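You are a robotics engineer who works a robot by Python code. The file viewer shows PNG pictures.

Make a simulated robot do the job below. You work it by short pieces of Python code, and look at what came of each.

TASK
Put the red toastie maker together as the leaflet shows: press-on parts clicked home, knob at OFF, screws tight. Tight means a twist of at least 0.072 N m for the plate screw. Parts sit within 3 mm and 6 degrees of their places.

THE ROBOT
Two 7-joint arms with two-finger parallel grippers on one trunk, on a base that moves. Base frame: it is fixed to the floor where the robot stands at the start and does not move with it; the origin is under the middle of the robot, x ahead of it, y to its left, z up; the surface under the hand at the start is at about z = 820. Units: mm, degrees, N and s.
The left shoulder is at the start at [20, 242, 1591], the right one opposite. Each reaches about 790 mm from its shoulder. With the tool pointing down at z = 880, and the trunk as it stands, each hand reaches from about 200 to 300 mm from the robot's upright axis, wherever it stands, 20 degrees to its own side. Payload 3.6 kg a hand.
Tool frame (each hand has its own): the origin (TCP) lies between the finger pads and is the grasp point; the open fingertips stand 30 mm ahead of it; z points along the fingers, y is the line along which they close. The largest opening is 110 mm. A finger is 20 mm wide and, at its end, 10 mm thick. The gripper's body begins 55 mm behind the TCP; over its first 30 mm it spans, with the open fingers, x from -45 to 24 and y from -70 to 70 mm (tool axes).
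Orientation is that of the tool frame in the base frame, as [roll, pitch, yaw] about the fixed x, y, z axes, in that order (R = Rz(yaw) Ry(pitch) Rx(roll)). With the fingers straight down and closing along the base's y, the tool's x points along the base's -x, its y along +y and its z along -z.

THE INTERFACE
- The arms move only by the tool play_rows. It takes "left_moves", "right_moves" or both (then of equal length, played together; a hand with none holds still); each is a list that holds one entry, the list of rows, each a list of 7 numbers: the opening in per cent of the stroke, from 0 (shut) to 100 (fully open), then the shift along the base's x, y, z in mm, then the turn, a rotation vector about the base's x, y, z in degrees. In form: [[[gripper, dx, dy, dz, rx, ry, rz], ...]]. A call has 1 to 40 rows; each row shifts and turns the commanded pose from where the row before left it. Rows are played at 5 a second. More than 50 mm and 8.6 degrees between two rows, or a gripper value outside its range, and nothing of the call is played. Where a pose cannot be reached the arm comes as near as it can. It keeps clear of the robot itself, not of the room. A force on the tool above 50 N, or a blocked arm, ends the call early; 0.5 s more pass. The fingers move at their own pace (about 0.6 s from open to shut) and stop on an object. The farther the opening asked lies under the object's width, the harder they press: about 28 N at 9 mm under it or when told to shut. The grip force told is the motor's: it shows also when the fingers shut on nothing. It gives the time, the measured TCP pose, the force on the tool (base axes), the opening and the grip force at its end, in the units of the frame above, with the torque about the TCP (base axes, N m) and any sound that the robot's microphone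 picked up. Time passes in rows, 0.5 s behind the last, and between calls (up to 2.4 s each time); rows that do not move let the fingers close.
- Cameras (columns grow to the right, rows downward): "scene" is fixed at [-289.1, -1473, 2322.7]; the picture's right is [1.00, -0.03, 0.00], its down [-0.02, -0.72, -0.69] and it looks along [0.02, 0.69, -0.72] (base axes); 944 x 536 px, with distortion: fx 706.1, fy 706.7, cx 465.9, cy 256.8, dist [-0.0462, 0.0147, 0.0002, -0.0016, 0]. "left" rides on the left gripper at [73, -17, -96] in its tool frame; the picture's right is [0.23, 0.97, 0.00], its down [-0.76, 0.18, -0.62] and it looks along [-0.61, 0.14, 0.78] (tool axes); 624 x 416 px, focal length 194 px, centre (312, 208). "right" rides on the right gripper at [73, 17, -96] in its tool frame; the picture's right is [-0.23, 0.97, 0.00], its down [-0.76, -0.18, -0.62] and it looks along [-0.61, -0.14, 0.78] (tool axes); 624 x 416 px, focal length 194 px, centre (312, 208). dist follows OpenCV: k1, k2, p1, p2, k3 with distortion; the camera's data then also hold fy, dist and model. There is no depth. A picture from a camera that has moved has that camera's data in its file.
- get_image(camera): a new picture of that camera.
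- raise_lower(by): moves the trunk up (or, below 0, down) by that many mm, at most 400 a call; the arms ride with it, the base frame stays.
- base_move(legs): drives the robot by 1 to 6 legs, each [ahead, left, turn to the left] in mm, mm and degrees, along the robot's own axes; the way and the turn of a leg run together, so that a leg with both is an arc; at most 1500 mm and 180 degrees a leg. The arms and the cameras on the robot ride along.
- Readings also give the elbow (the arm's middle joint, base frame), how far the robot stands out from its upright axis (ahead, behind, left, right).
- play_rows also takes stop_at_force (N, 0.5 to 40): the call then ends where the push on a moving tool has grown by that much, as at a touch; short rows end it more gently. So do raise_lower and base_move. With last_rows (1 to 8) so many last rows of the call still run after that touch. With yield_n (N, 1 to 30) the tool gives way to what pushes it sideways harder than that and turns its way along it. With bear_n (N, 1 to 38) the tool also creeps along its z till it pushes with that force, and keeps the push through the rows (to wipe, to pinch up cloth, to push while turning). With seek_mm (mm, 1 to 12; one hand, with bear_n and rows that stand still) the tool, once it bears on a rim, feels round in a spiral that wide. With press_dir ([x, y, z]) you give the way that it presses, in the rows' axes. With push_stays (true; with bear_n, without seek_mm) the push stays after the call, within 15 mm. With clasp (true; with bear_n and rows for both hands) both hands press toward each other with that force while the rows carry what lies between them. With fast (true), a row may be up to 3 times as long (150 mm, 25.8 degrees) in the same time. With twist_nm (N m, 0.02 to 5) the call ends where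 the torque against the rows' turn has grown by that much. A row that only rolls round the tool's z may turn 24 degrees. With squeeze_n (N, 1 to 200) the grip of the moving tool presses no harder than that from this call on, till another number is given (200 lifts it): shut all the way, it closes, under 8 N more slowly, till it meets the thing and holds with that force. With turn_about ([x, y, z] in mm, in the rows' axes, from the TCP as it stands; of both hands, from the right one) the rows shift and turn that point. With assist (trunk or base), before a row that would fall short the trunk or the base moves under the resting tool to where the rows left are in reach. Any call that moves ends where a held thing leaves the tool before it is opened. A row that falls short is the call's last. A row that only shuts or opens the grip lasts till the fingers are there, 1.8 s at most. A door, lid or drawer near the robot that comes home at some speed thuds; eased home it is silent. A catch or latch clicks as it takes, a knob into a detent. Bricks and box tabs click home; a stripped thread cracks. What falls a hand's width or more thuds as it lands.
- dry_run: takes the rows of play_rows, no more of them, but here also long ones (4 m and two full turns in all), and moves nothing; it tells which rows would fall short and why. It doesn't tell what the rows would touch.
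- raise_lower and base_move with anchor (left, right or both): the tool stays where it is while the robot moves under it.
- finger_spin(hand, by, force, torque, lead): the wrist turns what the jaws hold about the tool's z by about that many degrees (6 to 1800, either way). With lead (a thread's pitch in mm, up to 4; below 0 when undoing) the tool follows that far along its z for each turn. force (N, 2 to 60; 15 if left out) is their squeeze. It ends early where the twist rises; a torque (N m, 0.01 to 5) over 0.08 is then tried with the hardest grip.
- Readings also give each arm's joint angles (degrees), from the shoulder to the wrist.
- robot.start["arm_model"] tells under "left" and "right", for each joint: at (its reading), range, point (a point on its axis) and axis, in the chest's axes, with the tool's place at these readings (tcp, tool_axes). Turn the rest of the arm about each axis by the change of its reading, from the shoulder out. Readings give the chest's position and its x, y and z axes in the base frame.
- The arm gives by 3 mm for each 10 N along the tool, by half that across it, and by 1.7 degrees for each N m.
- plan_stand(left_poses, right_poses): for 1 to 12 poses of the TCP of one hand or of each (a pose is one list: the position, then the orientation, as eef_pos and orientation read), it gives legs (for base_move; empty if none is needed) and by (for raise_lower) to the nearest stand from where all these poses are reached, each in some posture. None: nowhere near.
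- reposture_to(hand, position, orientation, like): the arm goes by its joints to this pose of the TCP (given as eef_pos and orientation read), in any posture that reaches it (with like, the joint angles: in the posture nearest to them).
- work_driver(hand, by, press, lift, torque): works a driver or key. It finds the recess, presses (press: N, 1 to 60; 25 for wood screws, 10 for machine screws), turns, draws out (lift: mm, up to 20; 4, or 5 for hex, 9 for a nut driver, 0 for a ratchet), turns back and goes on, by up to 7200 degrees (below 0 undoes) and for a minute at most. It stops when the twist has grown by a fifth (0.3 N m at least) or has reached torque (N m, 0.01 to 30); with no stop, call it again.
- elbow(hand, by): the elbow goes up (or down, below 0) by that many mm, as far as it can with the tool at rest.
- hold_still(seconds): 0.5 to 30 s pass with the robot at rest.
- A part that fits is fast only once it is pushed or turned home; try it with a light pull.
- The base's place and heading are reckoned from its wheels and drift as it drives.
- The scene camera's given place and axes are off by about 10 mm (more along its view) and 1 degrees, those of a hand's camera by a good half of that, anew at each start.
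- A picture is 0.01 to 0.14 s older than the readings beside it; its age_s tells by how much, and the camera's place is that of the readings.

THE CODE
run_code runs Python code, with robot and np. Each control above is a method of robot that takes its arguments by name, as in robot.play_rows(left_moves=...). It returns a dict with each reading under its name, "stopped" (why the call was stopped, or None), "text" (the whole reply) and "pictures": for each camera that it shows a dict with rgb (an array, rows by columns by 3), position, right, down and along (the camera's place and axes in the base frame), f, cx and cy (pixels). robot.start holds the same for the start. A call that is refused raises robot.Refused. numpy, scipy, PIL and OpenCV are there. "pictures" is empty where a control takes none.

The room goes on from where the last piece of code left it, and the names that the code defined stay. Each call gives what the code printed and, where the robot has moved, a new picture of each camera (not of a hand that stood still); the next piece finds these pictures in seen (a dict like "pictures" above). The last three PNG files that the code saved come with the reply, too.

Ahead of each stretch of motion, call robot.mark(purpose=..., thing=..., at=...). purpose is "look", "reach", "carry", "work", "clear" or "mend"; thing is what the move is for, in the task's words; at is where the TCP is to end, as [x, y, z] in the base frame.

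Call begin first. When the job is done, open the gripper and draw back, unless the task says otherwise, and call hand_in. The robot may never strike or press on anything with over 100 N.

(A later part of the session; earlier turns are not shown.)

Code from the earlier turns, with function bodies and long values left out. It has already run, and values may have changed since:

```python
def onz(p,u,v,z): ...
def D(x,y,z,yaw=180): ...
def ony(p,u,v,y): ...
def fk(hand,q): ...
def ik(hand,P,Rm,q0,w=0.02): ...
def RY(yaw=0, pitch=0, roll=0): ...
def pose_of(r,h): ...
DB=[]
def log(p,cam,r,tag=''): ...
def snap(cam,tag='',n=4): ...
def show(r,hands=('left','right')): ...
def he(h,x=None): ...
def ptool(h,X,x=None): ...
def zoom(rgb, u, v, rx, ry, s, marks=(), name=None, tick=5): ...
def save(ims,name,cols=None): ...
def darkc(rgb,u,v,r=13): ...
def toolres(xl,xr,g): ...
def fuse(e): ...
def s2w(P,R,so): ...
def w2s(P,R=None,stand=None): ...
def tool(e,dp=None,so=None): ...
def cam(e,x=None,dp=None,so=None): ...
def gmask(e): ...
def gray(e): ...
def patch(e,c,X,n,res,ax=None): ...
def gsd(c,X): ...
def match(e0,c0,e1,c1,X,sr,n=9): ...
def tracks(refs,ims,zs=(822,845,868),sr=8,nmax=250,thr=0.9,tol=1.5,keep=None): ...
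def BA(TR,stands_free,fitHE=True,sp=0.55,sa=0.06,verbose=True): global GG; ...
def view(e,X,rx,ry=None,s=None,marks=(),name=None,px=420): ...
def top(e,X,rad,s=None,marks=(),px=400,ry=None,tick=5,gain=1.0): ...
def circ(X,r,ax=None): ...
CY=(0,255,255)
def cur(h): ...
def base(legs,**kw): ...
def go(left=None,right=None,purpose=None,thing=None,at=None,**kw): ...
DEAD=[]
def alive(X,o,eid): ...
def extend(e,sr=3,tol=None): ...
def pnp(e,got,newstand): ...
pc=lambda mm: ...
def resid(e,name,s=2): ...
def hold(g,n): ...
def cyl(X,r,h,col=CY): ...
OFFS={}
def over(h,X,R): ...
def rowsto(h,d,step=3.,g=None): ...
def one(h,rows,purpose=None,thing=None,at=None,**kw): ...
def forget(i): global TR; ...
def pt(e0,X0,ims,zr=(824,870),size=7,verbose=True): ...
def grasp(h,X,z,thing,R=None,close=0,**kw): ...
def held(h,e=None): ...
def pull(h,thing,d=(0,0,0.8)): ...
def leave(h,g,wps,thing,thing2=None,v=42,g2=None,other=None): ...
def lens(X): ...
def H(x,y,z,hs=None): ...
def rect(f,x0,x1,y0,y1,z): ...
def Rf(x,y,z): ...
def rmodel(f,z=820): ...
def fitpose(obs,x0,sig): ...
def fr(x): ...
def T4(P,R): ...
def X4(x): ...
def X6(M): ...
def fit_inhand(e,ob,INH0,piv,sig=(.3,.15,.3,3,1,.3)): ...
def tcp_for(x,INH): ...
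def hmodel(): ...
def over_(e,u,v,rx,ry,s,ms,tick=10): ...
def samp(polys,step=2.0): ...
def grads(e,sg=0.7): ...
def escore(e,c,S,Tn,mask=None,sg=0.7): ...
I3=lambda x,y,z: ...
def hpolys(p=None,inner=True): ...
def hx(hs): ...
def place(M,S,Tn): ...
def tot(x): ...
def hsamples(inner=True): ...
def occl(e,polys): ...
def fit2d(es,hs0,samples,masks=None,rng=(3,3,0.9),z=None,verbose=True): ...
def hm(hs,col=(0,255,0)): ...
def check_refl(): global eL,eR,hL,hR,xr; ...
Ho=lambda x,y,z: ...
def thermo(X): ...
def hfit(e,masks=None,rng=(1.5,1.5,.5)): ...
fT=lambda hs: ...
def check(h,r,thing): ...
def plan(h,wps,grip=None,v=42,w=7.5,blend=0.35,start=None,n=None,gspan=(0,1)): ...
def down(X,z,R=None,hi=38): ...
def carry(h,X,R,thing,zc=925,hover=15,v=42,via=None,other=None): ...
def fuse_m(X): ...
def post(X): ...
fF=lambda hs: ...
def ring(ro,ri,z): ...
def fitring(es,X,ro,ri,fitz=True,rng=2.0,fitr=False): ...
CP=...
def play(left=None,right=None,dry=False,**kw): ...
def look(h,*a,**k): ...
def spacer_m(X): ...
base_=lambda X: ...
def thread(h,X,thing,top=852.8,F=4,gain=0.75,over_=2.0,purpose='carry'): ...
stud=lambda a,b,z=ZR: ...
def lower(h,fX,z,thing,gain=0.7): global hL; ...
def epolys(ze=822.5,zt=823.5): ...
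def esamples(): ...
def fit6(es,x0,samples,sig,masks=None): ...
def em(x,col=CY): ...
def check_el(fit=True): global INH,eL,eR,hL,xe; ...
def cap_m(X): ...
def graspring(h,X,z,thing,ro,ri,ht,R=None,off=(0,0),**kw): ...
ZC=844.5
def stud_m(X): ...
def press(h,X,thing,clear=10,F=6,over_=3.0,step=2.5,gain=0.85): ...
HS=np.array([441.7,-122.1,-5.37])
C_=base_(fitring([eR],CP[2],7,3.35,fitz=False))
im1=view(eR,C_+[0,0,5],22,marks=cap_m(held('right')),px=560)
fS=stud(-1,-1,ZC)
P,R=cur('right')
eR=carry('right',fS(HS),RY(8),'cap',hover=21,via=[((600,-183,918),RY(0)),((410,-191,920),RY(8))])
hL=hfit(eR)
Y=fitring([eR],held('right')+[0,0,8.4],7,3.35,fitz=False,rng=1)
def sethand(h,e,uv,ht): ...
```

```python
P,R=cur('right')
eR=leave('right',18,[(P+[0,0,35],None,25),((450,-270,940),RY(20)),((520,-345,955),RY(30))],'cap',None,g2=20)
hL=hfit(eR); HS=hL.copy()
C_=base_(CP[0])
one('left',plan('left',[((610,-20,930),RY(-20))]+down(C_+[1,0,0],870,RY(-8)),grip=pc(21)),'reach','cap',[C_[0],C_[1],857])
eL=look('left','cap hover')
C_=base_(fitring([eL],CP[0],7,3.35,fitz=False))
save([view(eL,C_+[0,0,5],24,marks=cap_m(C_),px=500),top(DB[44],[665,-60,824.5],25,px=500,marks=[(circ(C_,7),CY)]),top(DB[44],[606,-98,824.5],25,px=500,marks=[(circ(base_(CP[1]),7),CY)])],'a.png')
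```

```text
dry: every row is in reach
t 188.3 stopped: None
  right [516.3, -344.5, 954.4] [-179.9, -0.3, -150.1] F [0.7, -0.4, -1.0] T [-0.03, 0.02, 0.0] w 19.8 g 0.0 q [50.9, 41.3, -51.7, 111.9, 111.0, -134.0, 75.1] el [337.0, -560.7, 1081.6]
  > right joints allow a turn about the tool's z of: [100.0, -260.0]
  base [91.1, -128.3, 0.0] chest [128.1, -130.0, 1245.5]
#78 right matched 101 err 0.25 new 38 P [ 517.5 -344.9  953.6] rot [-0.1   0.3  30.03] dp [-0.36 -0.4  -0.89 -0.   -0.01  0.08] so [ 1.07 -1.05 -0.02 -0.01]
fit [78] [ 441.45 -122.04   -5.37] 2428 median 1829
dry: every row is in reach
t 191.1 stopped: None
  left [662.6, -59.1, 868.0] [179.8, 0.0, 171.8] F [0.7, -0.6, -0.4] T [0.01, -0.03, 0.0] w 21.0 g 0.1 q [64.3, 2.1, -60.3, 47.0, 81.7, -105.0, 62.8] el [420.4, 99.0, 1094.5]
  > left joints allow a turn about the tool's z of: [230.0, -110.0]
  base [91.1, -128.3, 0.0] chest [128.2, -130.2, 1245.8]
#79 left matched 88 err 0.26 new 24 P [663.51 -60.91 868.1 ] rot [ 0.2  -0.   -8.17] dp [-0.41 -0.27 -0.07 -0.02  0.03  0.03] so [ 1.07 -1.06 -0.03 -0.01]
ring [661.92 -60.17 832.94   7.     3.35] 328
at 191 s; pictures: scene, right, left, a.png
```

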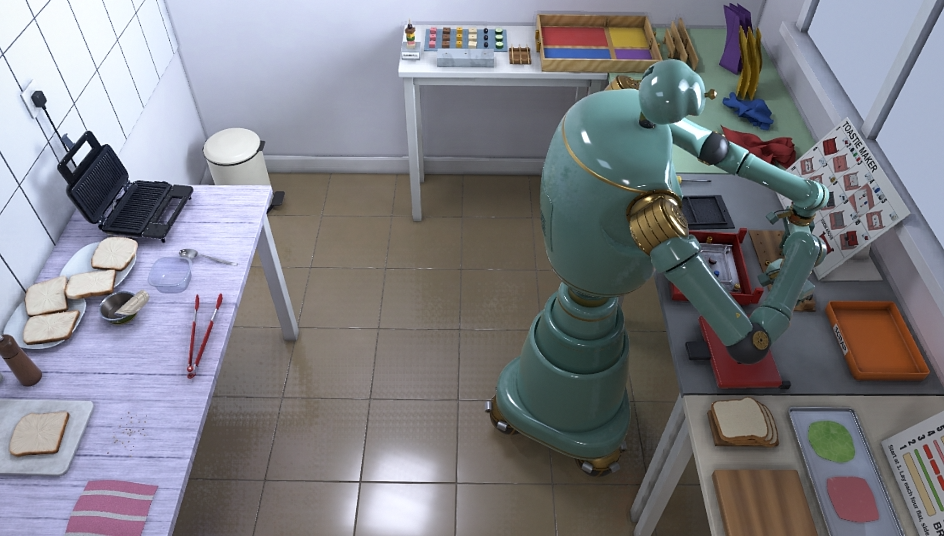

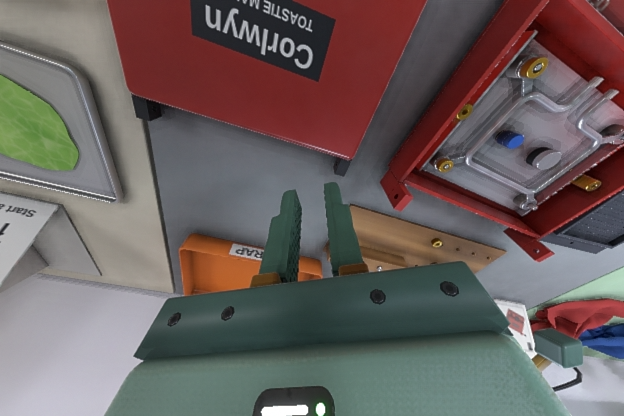

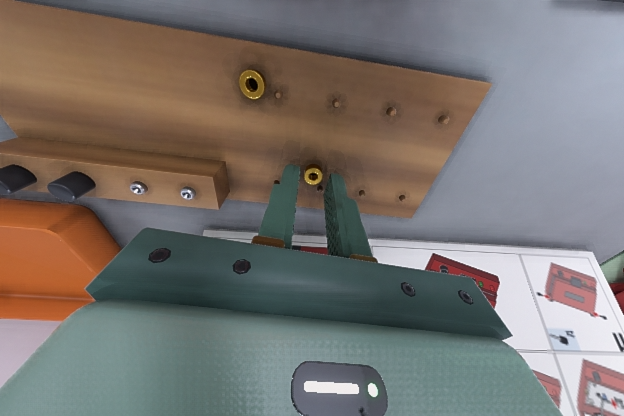

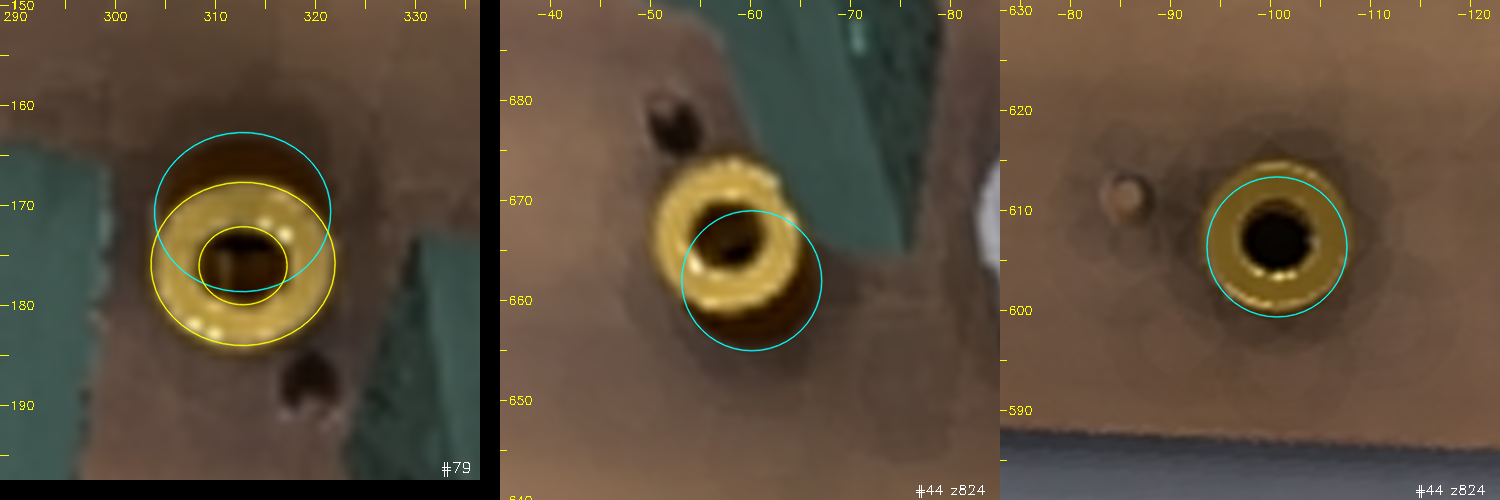

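```python
eL=graspring('left',C_,857.4,'cap',7,3.35,8.4,R=RY(-2),off=(-2,0))
im1=view(eL,C_+[0,0,5],22,marks=cap_m(held('left')),px=560)
fS=stud(-1,1,ZC)
eL=carry('left',fS(HS),RY(-12),'cap',zc=925,hover=21)
hL=hfit(eL); print((fS(hL)-held('left')).round(2))
Y=fitring([eL],held('left')+[0,0,8.4],7,3.35,fitz=False,rng=1); print((Y-[0,0,8.4]-held('left')).round(2))
save([im1,view(eL,fS(hL)+[0,0,14],24,marks=cap_m(held('left'))+stud_m(fS(hL)),px=560)],'a.png')
```

```text
dry: every row is in reach
t 192.6 stopped: None
  left [659.3, -57.6, 856.4] [-179.8, 0.0, 178.5] F [-0.1, 0.9, -0.4] T [-0.04, 0.01, 0.01] w 12.5 g 28.2 q [63.1, 2.3, -60.1, 47.1, 80.5, -103.5, 68.3] el [417.2, 99.1, 1087.3]
  > left joints allow a turn about the tool's z of: [240.0, -100.0]
  base [91.1, -128.3, 0.0] chest [128.1, -130.1, 1245.8]
#80 left matched 96 err 0.34 new 0 P [659.62 -59.84 857.01] rot [-0.17  0.   -1.66] dp [-0.44 -0.51  0.41 -0.01  0.01  0.01] so [ 1.07 -1.06 -0.03 -0.01]
offset [-0.31 -0.23 32.51]
ring [661.96 -60.81 832.9    7.     3.35] 85
in hand [-2.37 -0.81 32.51]
dry: every row is in reach
t 195.7 stopped: None
  left [397.9, -38.0, 900.8] [-179.6, 0.0, 168.2] F [0.6, 0.2, -1.0] T [0.02, 0.03, 0.03] w 12.5 g 28.3 q [49.7, 30.1, -74.8, 125.1, 97.8, -128.6, 119.4] el [353.1, 242.0, 1046.1]
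  > left joints allow a turn about the tool's z of: [300.0, -50.0]
  base [91.1, -128.3, 0.0] chest [128.1, -130.0, 1245.1]
#81 left matched 51 err 0.49 new 35 P [398.69 -39.48 899.98] rot [ -0.23   0.06 -11.97] dp [-0.7   0.09 -0.46  0.13  0.03 -0.05] so [ 1.07 -0.98 -0.06 -0.02]
held at [400.78 -40.88 867.47] to go [ -0.1   -2.   -22.97]
fit [81] [ 441.39 -121.75   -5.42] 1687 median 1065
[ -0.09  -1.66 -22.97]
ring [400.87 -40.25 875.87   7.     3.35] 77
[0.09 0.63 0.  ]
at 196 s; pictures: scene, left, a.png
```

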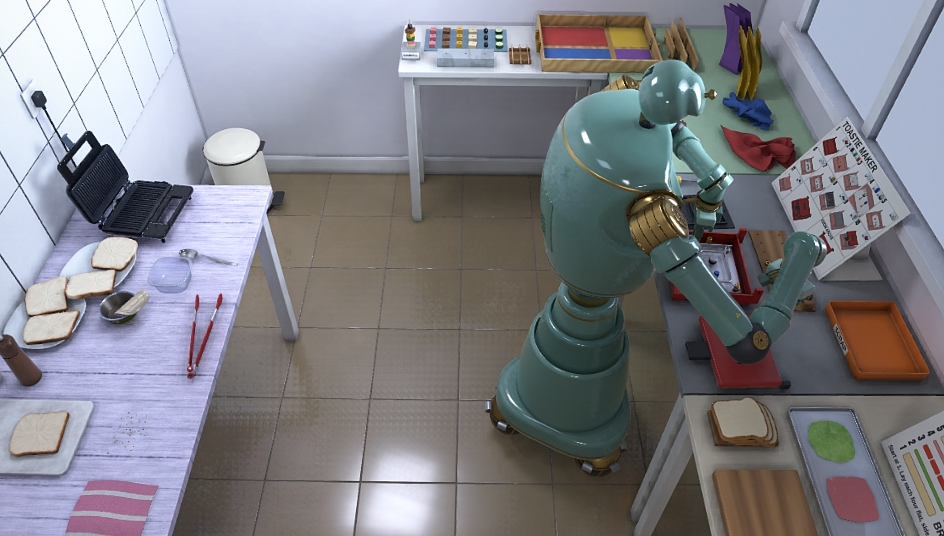

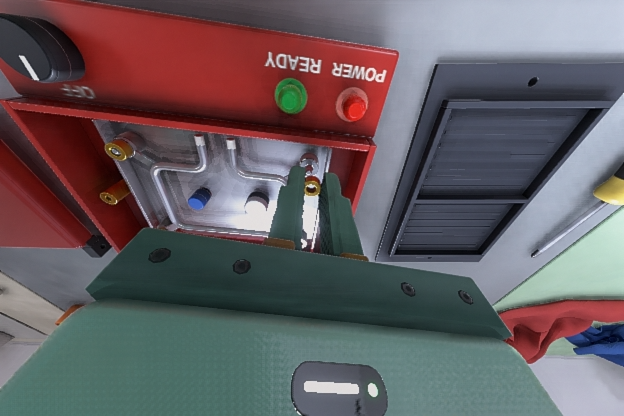

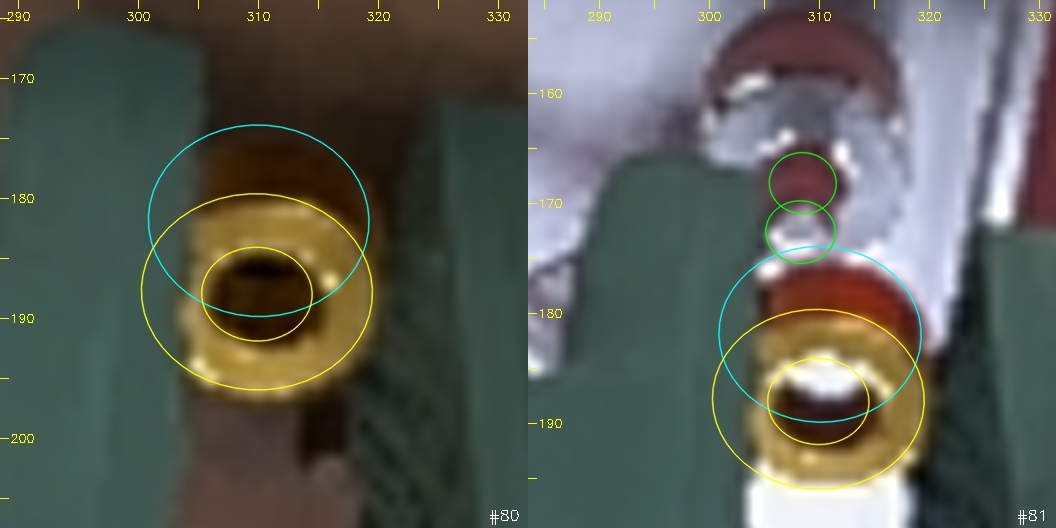

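```python
sethand('left',eL,(310.9,188.6),8.4)
eL=lower('left',fS,855,'cap',gain=0.8)
r=press('left',fS(hL),'cap',clear=9.5,F=8,over_=2.2,gain=0.8)
```

```text
in hand [-2.65  0.01 32.51]
dry: every row is in reach
#82 left matched 68 err 0.28 new 0 P [399.65 -41.67 886.3 ] rot [ -0.29   0.1  -11.99] dp [ 0.18  0.67 -0.34  0.05  0.   -0.08] so [ 1.07 -0.98 -0.06 -0.02]
fit [82] [ 441.45 -122.15   -5.41] 1550 median 1082
to go [-1.43 -0.61 -9.29]
dry: every row is in reach
t 198.4 stopped: None
  left [396.4, -41.9, 876.0] [-179.7, 0.1, 168.1] F [1.8, 0.0, 3.3] T [-0.01, -0.04, 0.0] w 12.5 g 27.8 q [46.0, 29.4, -74.9, 122.3, 91.6, -125.7, 115.1] el [338.6, 239.6, 1032.0]
  > left joints allow a turn about the tool's z of: [280.0, -50.0]
  base [91.1, -128.3, 0.0] chest [128.3, -129.9, 1245.1]
seat error [-0.6 -0.6 -1.1]
at 198 s; pictures: scene, left
```

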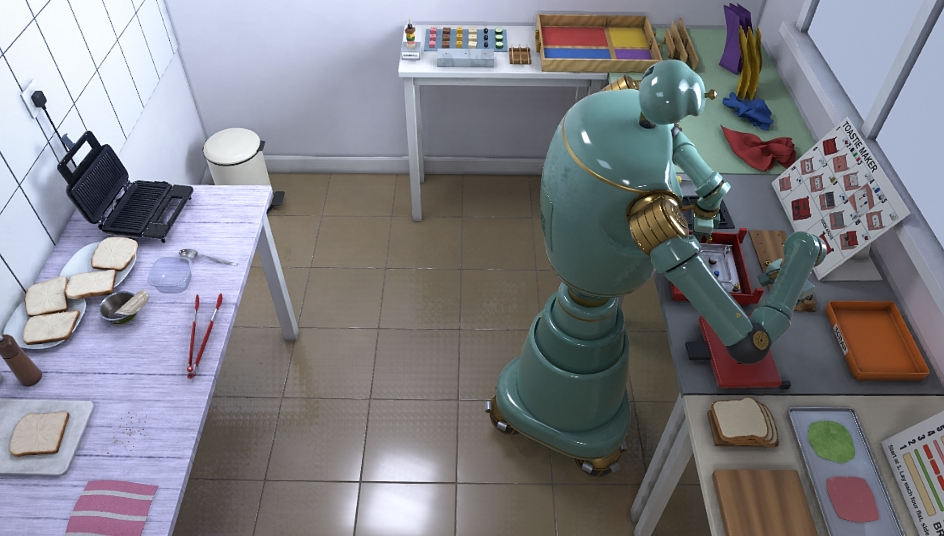

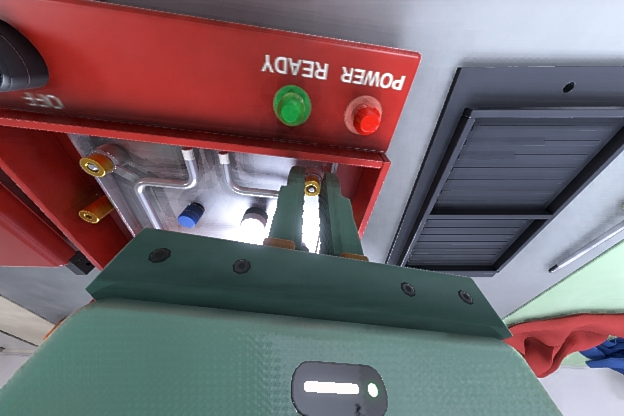

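```python
HS=hL.copy(); C_=base_(CP[1]); P,R=cur('left')
eL=leave('left',18,[(P+[0,0,35],None,25),((480,-65,925),RY(-50)),((580,-98,915),RY(-88))]+down(C_+[0,-1.5,0],870,RY(-92)),'cap','cap',g2=21)
C_=base_(fitring([eL],CP[1],7,3.35,fitz=False)); assert np.linalg.norm(C_[:2]-CP[1][:2])<1.5
eL=graspring('left',C_,857.4,'cap',7,3.35,8.4,off=(0,-1.5))
im1=view(eL,C_+[0,0,5],22,marks=cap_m(held('left')),px=560)
fS=stud(1,1,ZC)
eL=carry('left',fS(HS),RY(-95),'cap',zc=915,hover=21)
hL=hfit(eL); print((fS(hL)-held('left')).round(2))
Y=fitring([eL],held('left')+[0,0,8.4],7,3.35,fitz=False,rng=1); print((Y-[0,0,8.4]-held('left')).round(2))
save([im1,view(eL,fS(hL)+[0,0,14],24,marks=cap_m(held('left'))+stud_m(fS(hL)),px=560)],'a.png')
```

```text
dry: every row is in reach
t 202.7 stopped: None
  left [604.7, -101.7, 869.6] [179.8, -0.2, 87.5] F [0.3, 0.3, -0.3] T [0.0, 0.02, 0.0] w 20.5 g 0.0 q [55.4, 2.1, -56.0, 65.1, 79.6, -117.6, -5.1] el [396.8, 99.4, 1054.3]
  > left joints allow a turn about the tool's z of: [160.0, -190.0]
  base [91.1, -128.3, 0.0] chest [128.2, -130.1, 1245.3]
#83 left matched 16 err 0.23 new 12 P [ 606.53 -102.15  869.79] rot [  0.2    0.28 -92.48] dp [ 0.44  0.34  0.69  0.01 -0.03  0.02] so [ 1.08 -0.92 -0.05 -0.02]
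ring [ 606.15 -100.35  832.95    7.      3.35] 182
dry: every row is in reach
t 204.1 stopped: None
  left [604.5, -99.9, 857.7] [179.8, -0.2, 87.5] F [0.2, -0.6, 1.0] T [0.04, 0.02, 0.02] w 12.7 g 27.9 q [54.7, 1.8, -56.4, 63.6, 77.7, -115.1, -7.0] el [392.6, 97.7, 1047.1]
  > left joints allow a turn about the tool's z of: [160.0, -190.0]
  base [91.1, -128.3, 0.0] chest [128.2, -130.1, 1245.3]
#84 left matched 15 err 0.3 new 0 P [ 605.21 -102.36  857.25] rot [  0.21   0.28 -92.49] dp [-0.6  -0.07 -0.6  -0.01  0.02 -0.01] so [ 1.08 -0.92 -0.05 -0.02]
offset [ 0.39  0.8  32.76]
ring [ 606.09 -101.07  832.9     7.      3.35] 57
in hand [ 1.16  0.71 32.76]
dry: every row is in reach
t 206.2 stopped: None
  left [494.4, -52.2, 899.9] [179.9, 0.3, 85.5] F [-0.4, -0.9, 0.0] T [0.0, 0.0, -0.03] w 12.7 g 27.6 q [46.4, 19.9, -59.0, 104.7, 97.3, -135.8, 21.4] el [353.7, 196.9, 1025.1]
  > left joints allow a turn about the tool's z of: [200.0, -150.0]
  base [91.1, -128.3, 0.0] chest [128.1, -130.1, 1245.6]
#85 left matched 34 err 0.48 new 17 P [495.36 -52.83 899.85] rot [  0.12  -0.28 -94.58] dp [ 0.13  0.48 -0.48  0.01  0.01  0.  ] so [ 1.09 -0.88 -0.08 -0.03]
held at [496.22 -51.9  867.08] to go [  0.08  -0.11 -22.58]
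fit [85] [ 441.06 -122.36   -5.43] 1389 median 725
[ -0.28  -0.34 -22.58]
ring [496.2  -51.6  875.48   7.     3.35] 76
[-0.01  0.3   0.  ]
at 206 s; pictures: scene, left, a.png
```

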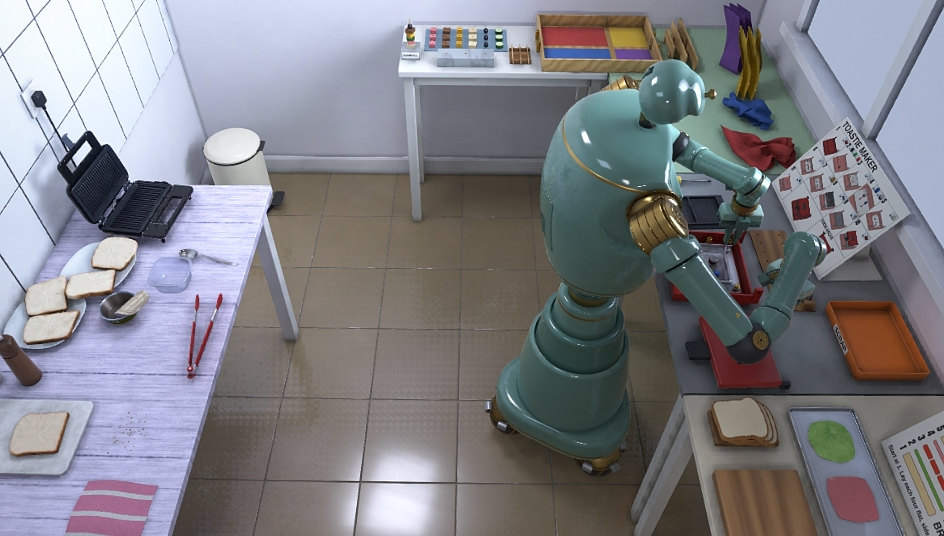

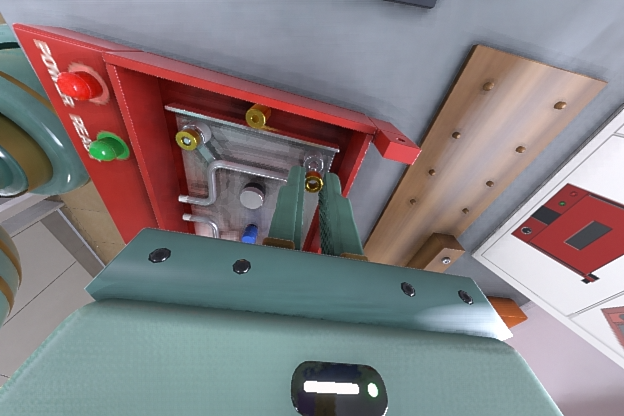

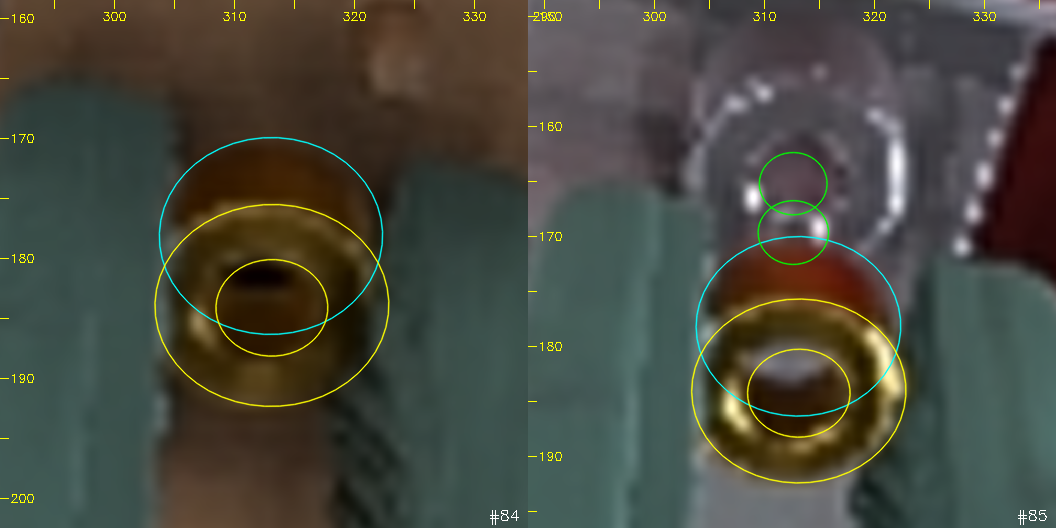

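```python
sethand('left',eL,(312.5,184.0),8.4); print((fS(hL)-held('left')).round(2))
r=press('left',fS(hL),'cap',clear=10,F=8,over_=2.2,gain=0.8)
save([top(DB[k],[438,122,825.5],125,ry=90,px=900,tick=10,gain=1.6) for k in (3,81,51)],'a.png')
```

```text
in hand [ 1.31  0.22 32.76]
[  0.2   -0.53 -22.58]
dry: every row is in reach
t 208.2 stopped: None
  left [494.5, -51.2, 875.6] [179.7, 0.3, 85.5] F [1.5, 0.6, 3.9] T [0.01, 0.02, -0.01] w 12.7 g 27.9 q [42.5, 18.7, -57.4, 102.3, 90.6, -132.9, 16.1] el [341.1, 187.2, 1010.7]
  > left joints allow a turn about the tool's z of: [180.0, -150.0]
  base [91.1, -128.3, 0.0] chest [127.9, -130.0, 1245.4]
seat error [ 0.2  1.2 -1.7]
at 208 s; pictures: scene, left, a.png
```

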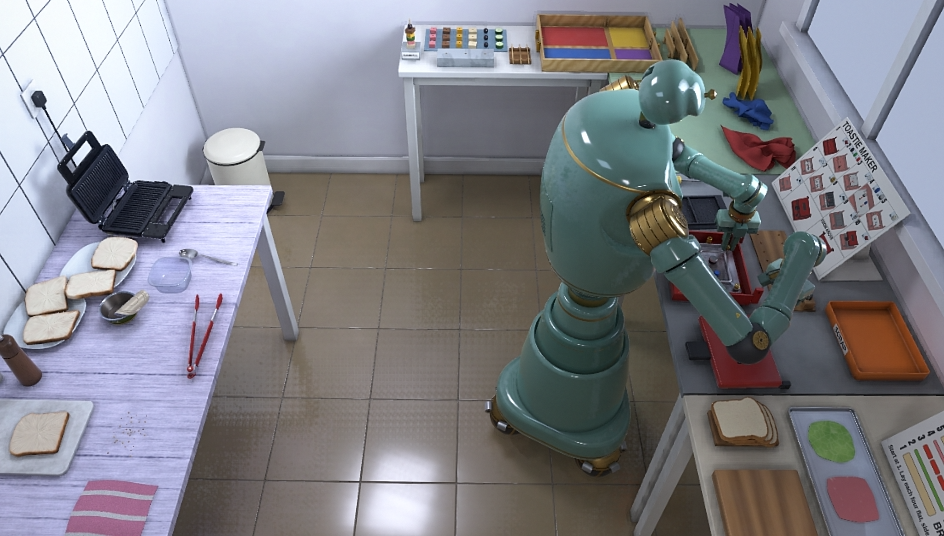

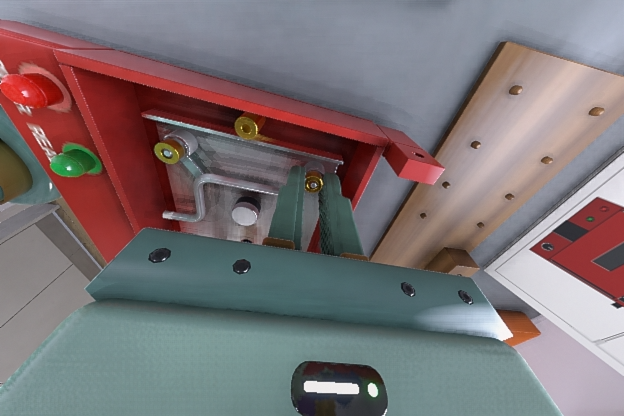

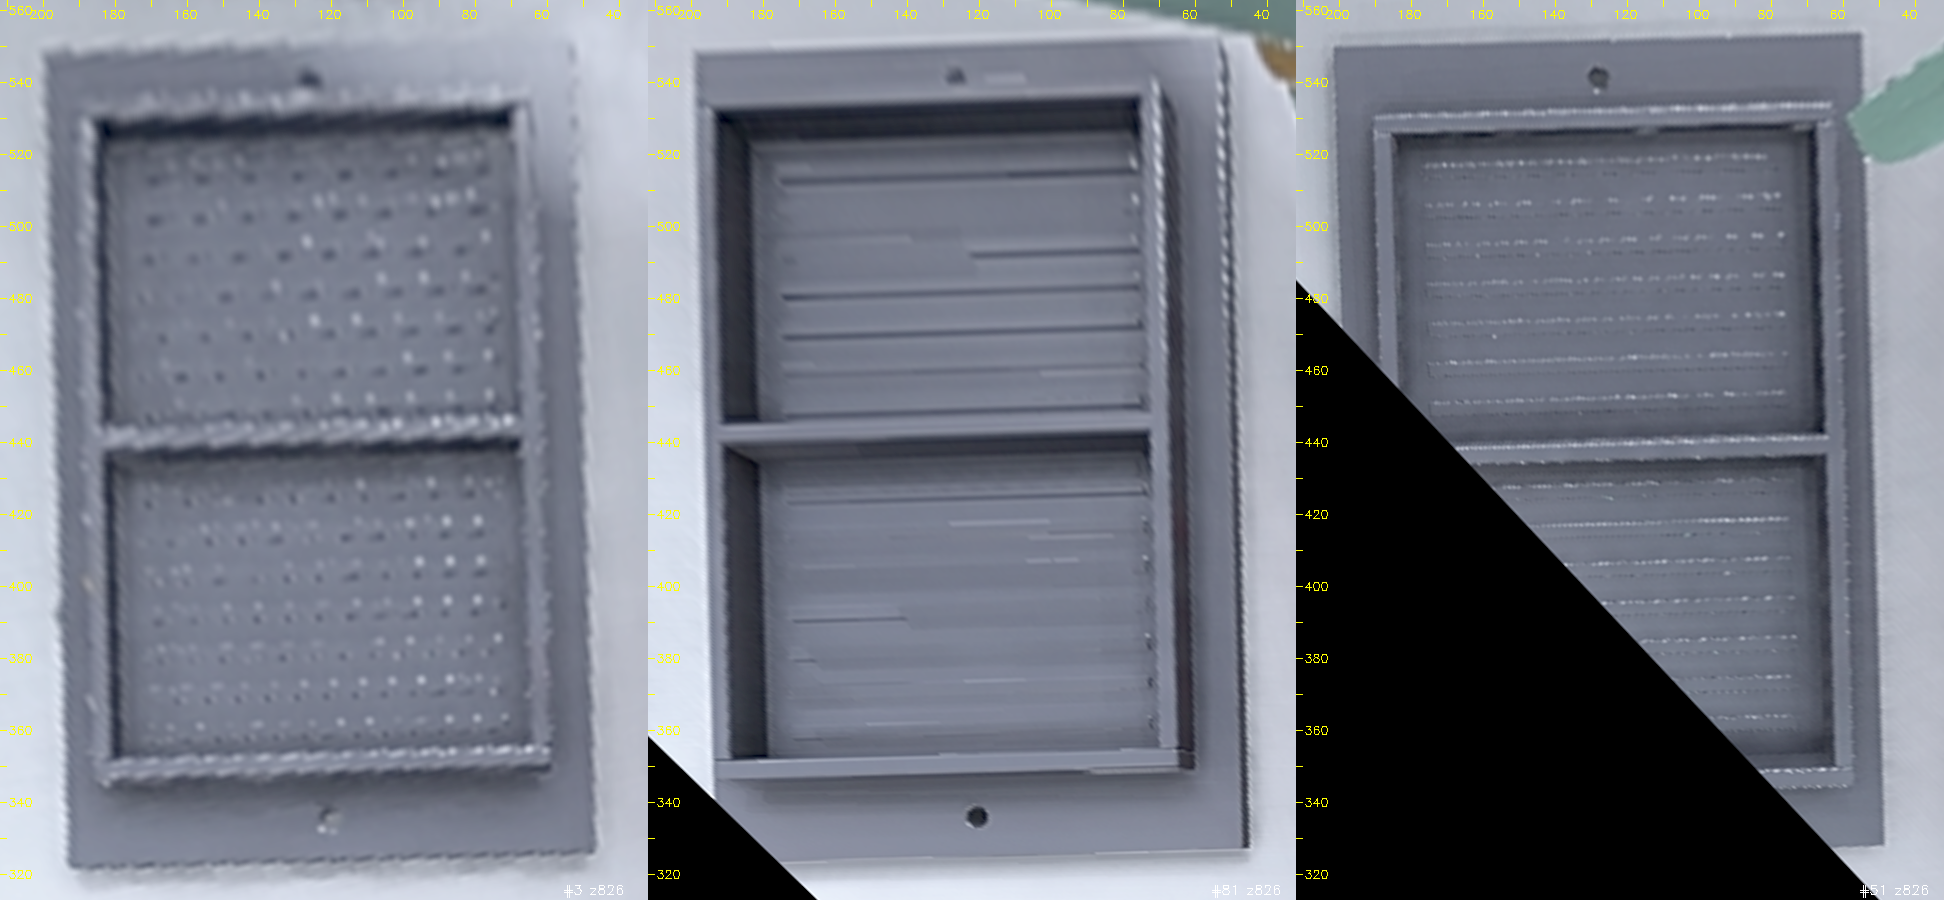

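```python
PS=np.array([438.6,124.0,-88.2]); P,R=cur('left')
eL=leave('left',18,[(P+[0,0,38],None,25),((455,70,922),RY(-90))]+down(PS,875,RY(-88.2)),'cap','plate',g2=16)
PP=dict(a=73,b=113,t=5.2,ra=62.5,rb=92.5,rw=4.6,rt=13.7,yb=103,rh=2.7,mw=2.3)
def ppolys(p=None):
    p=p or PP
    return [rect(I3,-p['a'],p['a'],-p['b'],p['b'],p['t']),rect(I3,-p['ra'],p['ra'],-p['rb'],p['rb'],p['rt']),
      rect(I3,-p['ra']+p['rw'],p['ra']-p['rw'],p['mw'],p['rb']-p['rw'],p['rt']),rect(I3,-p['ra']+p['rw'],p['ra']-p['rw'],-p['rb']+p['rw'],-p['mw'],p['rt'])]+[circ([0,s*p['yb'],p['t']],p['rh']) for s in(-1,1)]*3
def psamples(p=None):
    o=ppolys(p); a=samp(o[:4],(240,)); b=samp(o[4:],(20,)); return np.r_[a[0],b[0]],np.r_[a[1],b[1]]
es=[DB[k] for k in (3,10,20,23,38,51,81)]+[eL]; Cs=[cam(e) for e in es]; keys=list(PP)
def tot(x):
    S,Tn=place(X4(np.array([x[0],x[1],819.8,0,0,x[2]])),*psamples(dict(zip(keys,x[3:]))))
    return -sum(escore(e,c,S,Tn) for e,c in zip(es,Cs))
x=np.r_[PS,[PP[k] for k in keys]]; print(tot(x))
for it in range(4):
    for k in range(len(x)):
        ds=np.linspace(-1.5,1.5,13)*(0.2 if k==2 else 1)/(1+it); sc=[]
        for d in ds: y=x.copy(); y[k]+=d; sc.append(tot(y))
        x[k]+=ds[int(np.argmin(sc))]
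PP.update(dict(zip(keys,x[3:]))); PS=x[:3].copy(); print(tot(x),PS.round(2),{k:round(float(v),2) for k,v in PP.items()})
def pm(x,col=CY): M=X4(np.array(x,float)); return [(p@M[:3,:3].T+M[:3,3],col) for p in ppolys()[:6]]
xp=np.array([PS[0],PS[1],819.8,0,0,PS[2]])
save([over_(eL,312,130,312,130,3,pm(xp))],'a.png')
```

```text
dry: every row is in reach
t 211.6 stopped: None
  left [436.6, 123.9, 874.1] [-179.6, 0.1, 91.5] F [-0.4, -0.3, 0.7] T [-0.02, -0.01, 0.02] w 15.9 g 0.1 q [23.9, 48.2, -40.4, 122.1, 91.3, -122.4, 4.3] el [239.5, 331.0, 1039.9]
  > left joints allow a turn about the tool's z of: [170.0, -160.0]
  base [91.1, -128.3, 0.0] chest [128.0, -129.9, 1245.6]
#86 left matched 22 err 1.6 new 7 P [437.92 122.75 873.68] rot [ -0.36  -0.08 -88.59] dp [-0.12 -0.23 -0.02 -0.01 -0.01 -0.  ] so [ 1.12 -0.89 -0.09 -0.03]
-18111.412910084204
-22937.56494694455 [439.   124.56 -88.36] {'a': 73.88, 'b': 113.69, 't': 4.14, 'ra': 61.96, 'rb': 91.77, 'rw': 4.93, 'rt': 13.16, 'yb': 103.06, 'rh': 2.76, 'mw': 2.47}
at 212 s; pictures: scene, left, a.png
```

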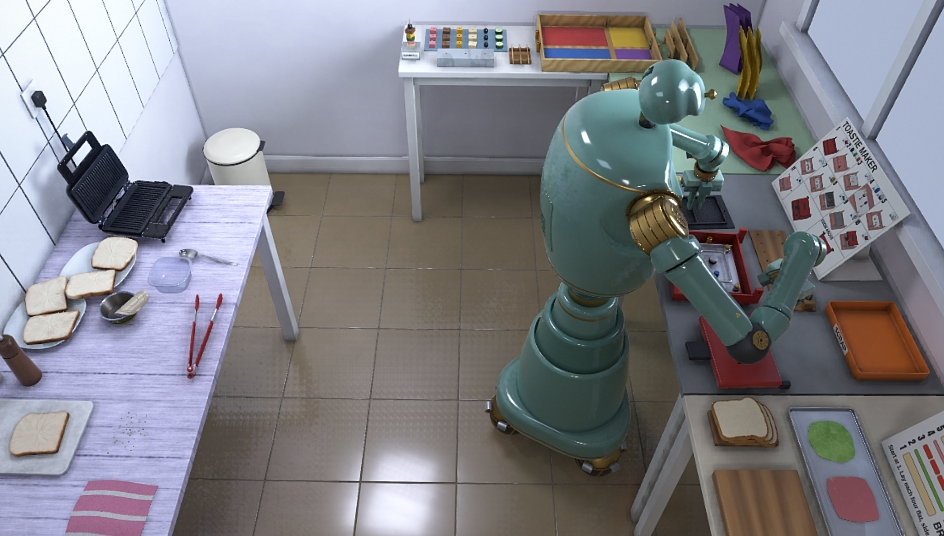

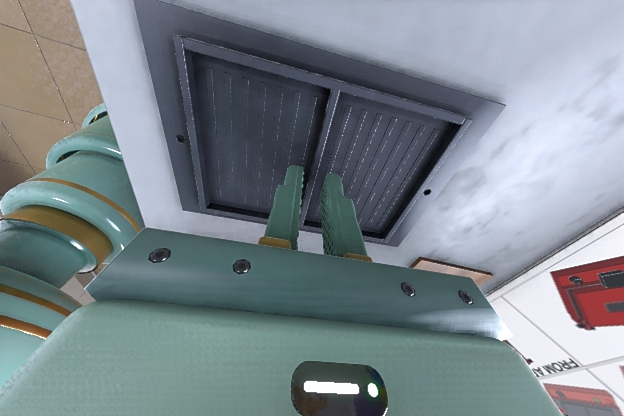

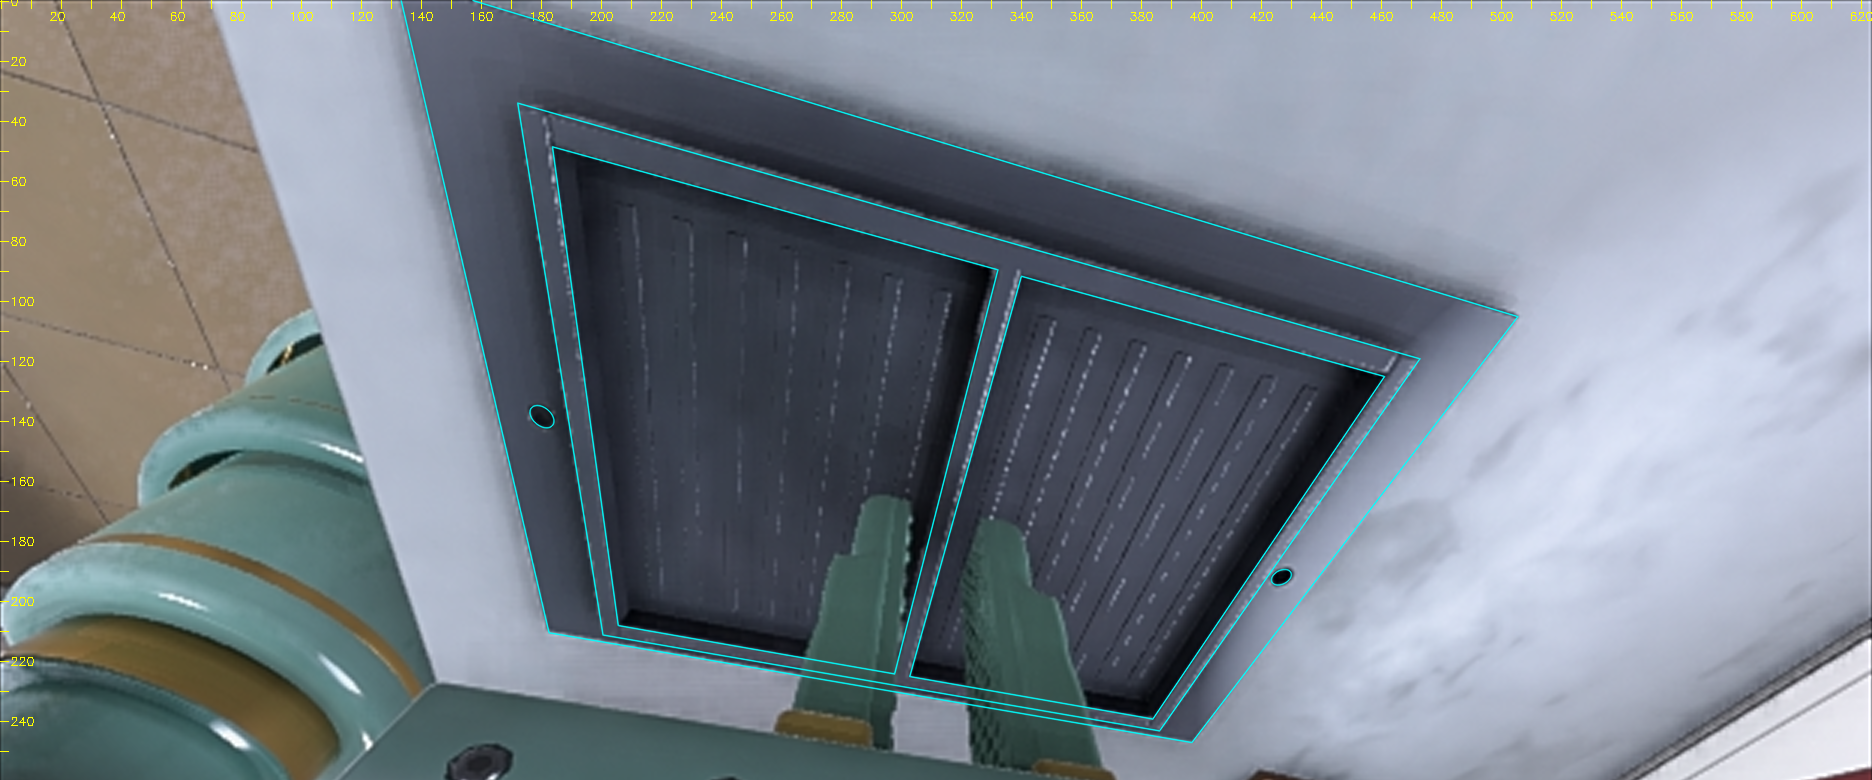

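```python
xp=fit6([eL],xp,psamples(),[1,1,.6,.1,.1,.4])
G=xp[:2]
rows=plan('left',[((G[0],G[1],866),RY(xp[5]),7),((G[0],G[1],xp[2]+35.2),None,4)],grip=pc(13))
r=one('left',rows,'reach','plate',[G[0],G[1],855],stop_at_force=3)
r=one('left',hold(0,1),nodry=True)
DEAD.append((320,560,40,205,len(DB)))
eL=look('left','plate gripped',new=False,full=False)
xp=fit6([eL],xp,psamples(),[1.5,1.5,1,.2,.2,.5]); INH=np.linalg.inv(T4(*tool(eL)))@X4(xp); print(X6(INH).round(2))
P,R=cur('left')
r=one('left',plan('left',[(P+[0,0,30],None)],v=10)+hold(0,2),'carry','plate',P+[0,0,30])
eL=look('left','plate lifted',new=False,full=False)
xp=X6(T4(*tool(eL))@INH); print(xp.round(2))
xp=fit6([eL],xp,psamples(),[.5,.5,.7,1,1,.3]); INH=np.linalg.inv(T4(*tool(eL)))@X4(xp); print(X6(INH).round(2))
save([over_(eL,312,130,312,130,3,pm(xp))],'a.png')
```

```text
fit6 [438.94 125.05 819.98   0.06   0.   -88.3 ] 2661 2505
dry: every row is in reach
t 213.4 stopped: None
  left [440.2, 128.0, 855.2] [180.0, -0.4, 92.0] F [0.1, 0.8, 0.0] T [0.04, -0.03, 0.0] w 13.5 g 0.1 q [22.0, 47.1, -40.1, 119.4, 86.7, -119.4, 0.9] el [232.6, 328.9, 1033.6]
  > left joints allow a turn about the tool's z of: [170.0, -170.0]
  base [91.1, -128.3, 0.0] chest [128.0, -129.9, 1245.6]
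t 214.0 stopped: None
  left [439.7, 127.8, 855.4] [-179.9, -0.3, 91.9] F [0.9, -0.3, -0.2] T [0.0, -0.03, -0.02] w 4.7 g 27.6 q [21.9, 47.2, -40.1, 119.6, 86.7, -119.4, 0.9] el [232.5, 328.5, 1035.1]
  > left_mean force: [0.46, -0.31, -0.06]
  > right_mean force: [-0.13, 0.22, -0.02]
  > left joints allow a turn about the tool's z of: [170.0, -170.0]
  base [91.1, -128.3, 0.0] chest [128.2, -129.9, 1245.6]
#87 left matched 0 err None new 0 P [440.42 126.55 855.57] rot [ -0.07   0.28 -88.12] dp [0. 0. 0. 0. 0. 0.] so [ 1.12 -0.89 -0.09 -0.03]
fit6 [440.61 125.27 820.17   0.04   0.05 -88.22] 2202 1105
[  -1.46    0.19   35.4  -179.88    0.23 -179.9 ]
dry: every row is in reach
t 215.5 stopped: None
  left [440.4, 127.3, 885.7] [-179.9, -0.3, 92.1] F [0.8, 0.0, -4.8] T [0.03, -0.01, 0.0] w 4.7 g 27.3 q [26.0, 49.7, -41.1, 123.3, 93.8, -123.5, 6.6] el [244.0, 338.5, 1050.3]
  > left_mean force: [0.07, -0.29, -4.22]
  > right_mean force: [-0.31, -0.16, -0.6]
  > left joints allow a turn about the tool's z of: [180.0, -160.0]
  base [91.1, -128.3, 0.0] chest [128.2, -129.7, 1245.6]
#88 left matched 1 err None new 0 P [440.62 126.46 885.88] rot [ -0.08   0.34 -88.02] dp [0. 0. 0. 0. 0. 0.] so [ 1.12 -0.89 -0.09 -0.03]
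[440.81 125.22 850.48   0.04   0.11 -88.12]
fit6 [440.83 125.15 850.47   0.03   0.12 -88.1 ] 2285 2275
[  -1.52    0.21   35.4  -179.89    0.22 -179.92]
at 216 s; pictures: scene, left, a.png
```

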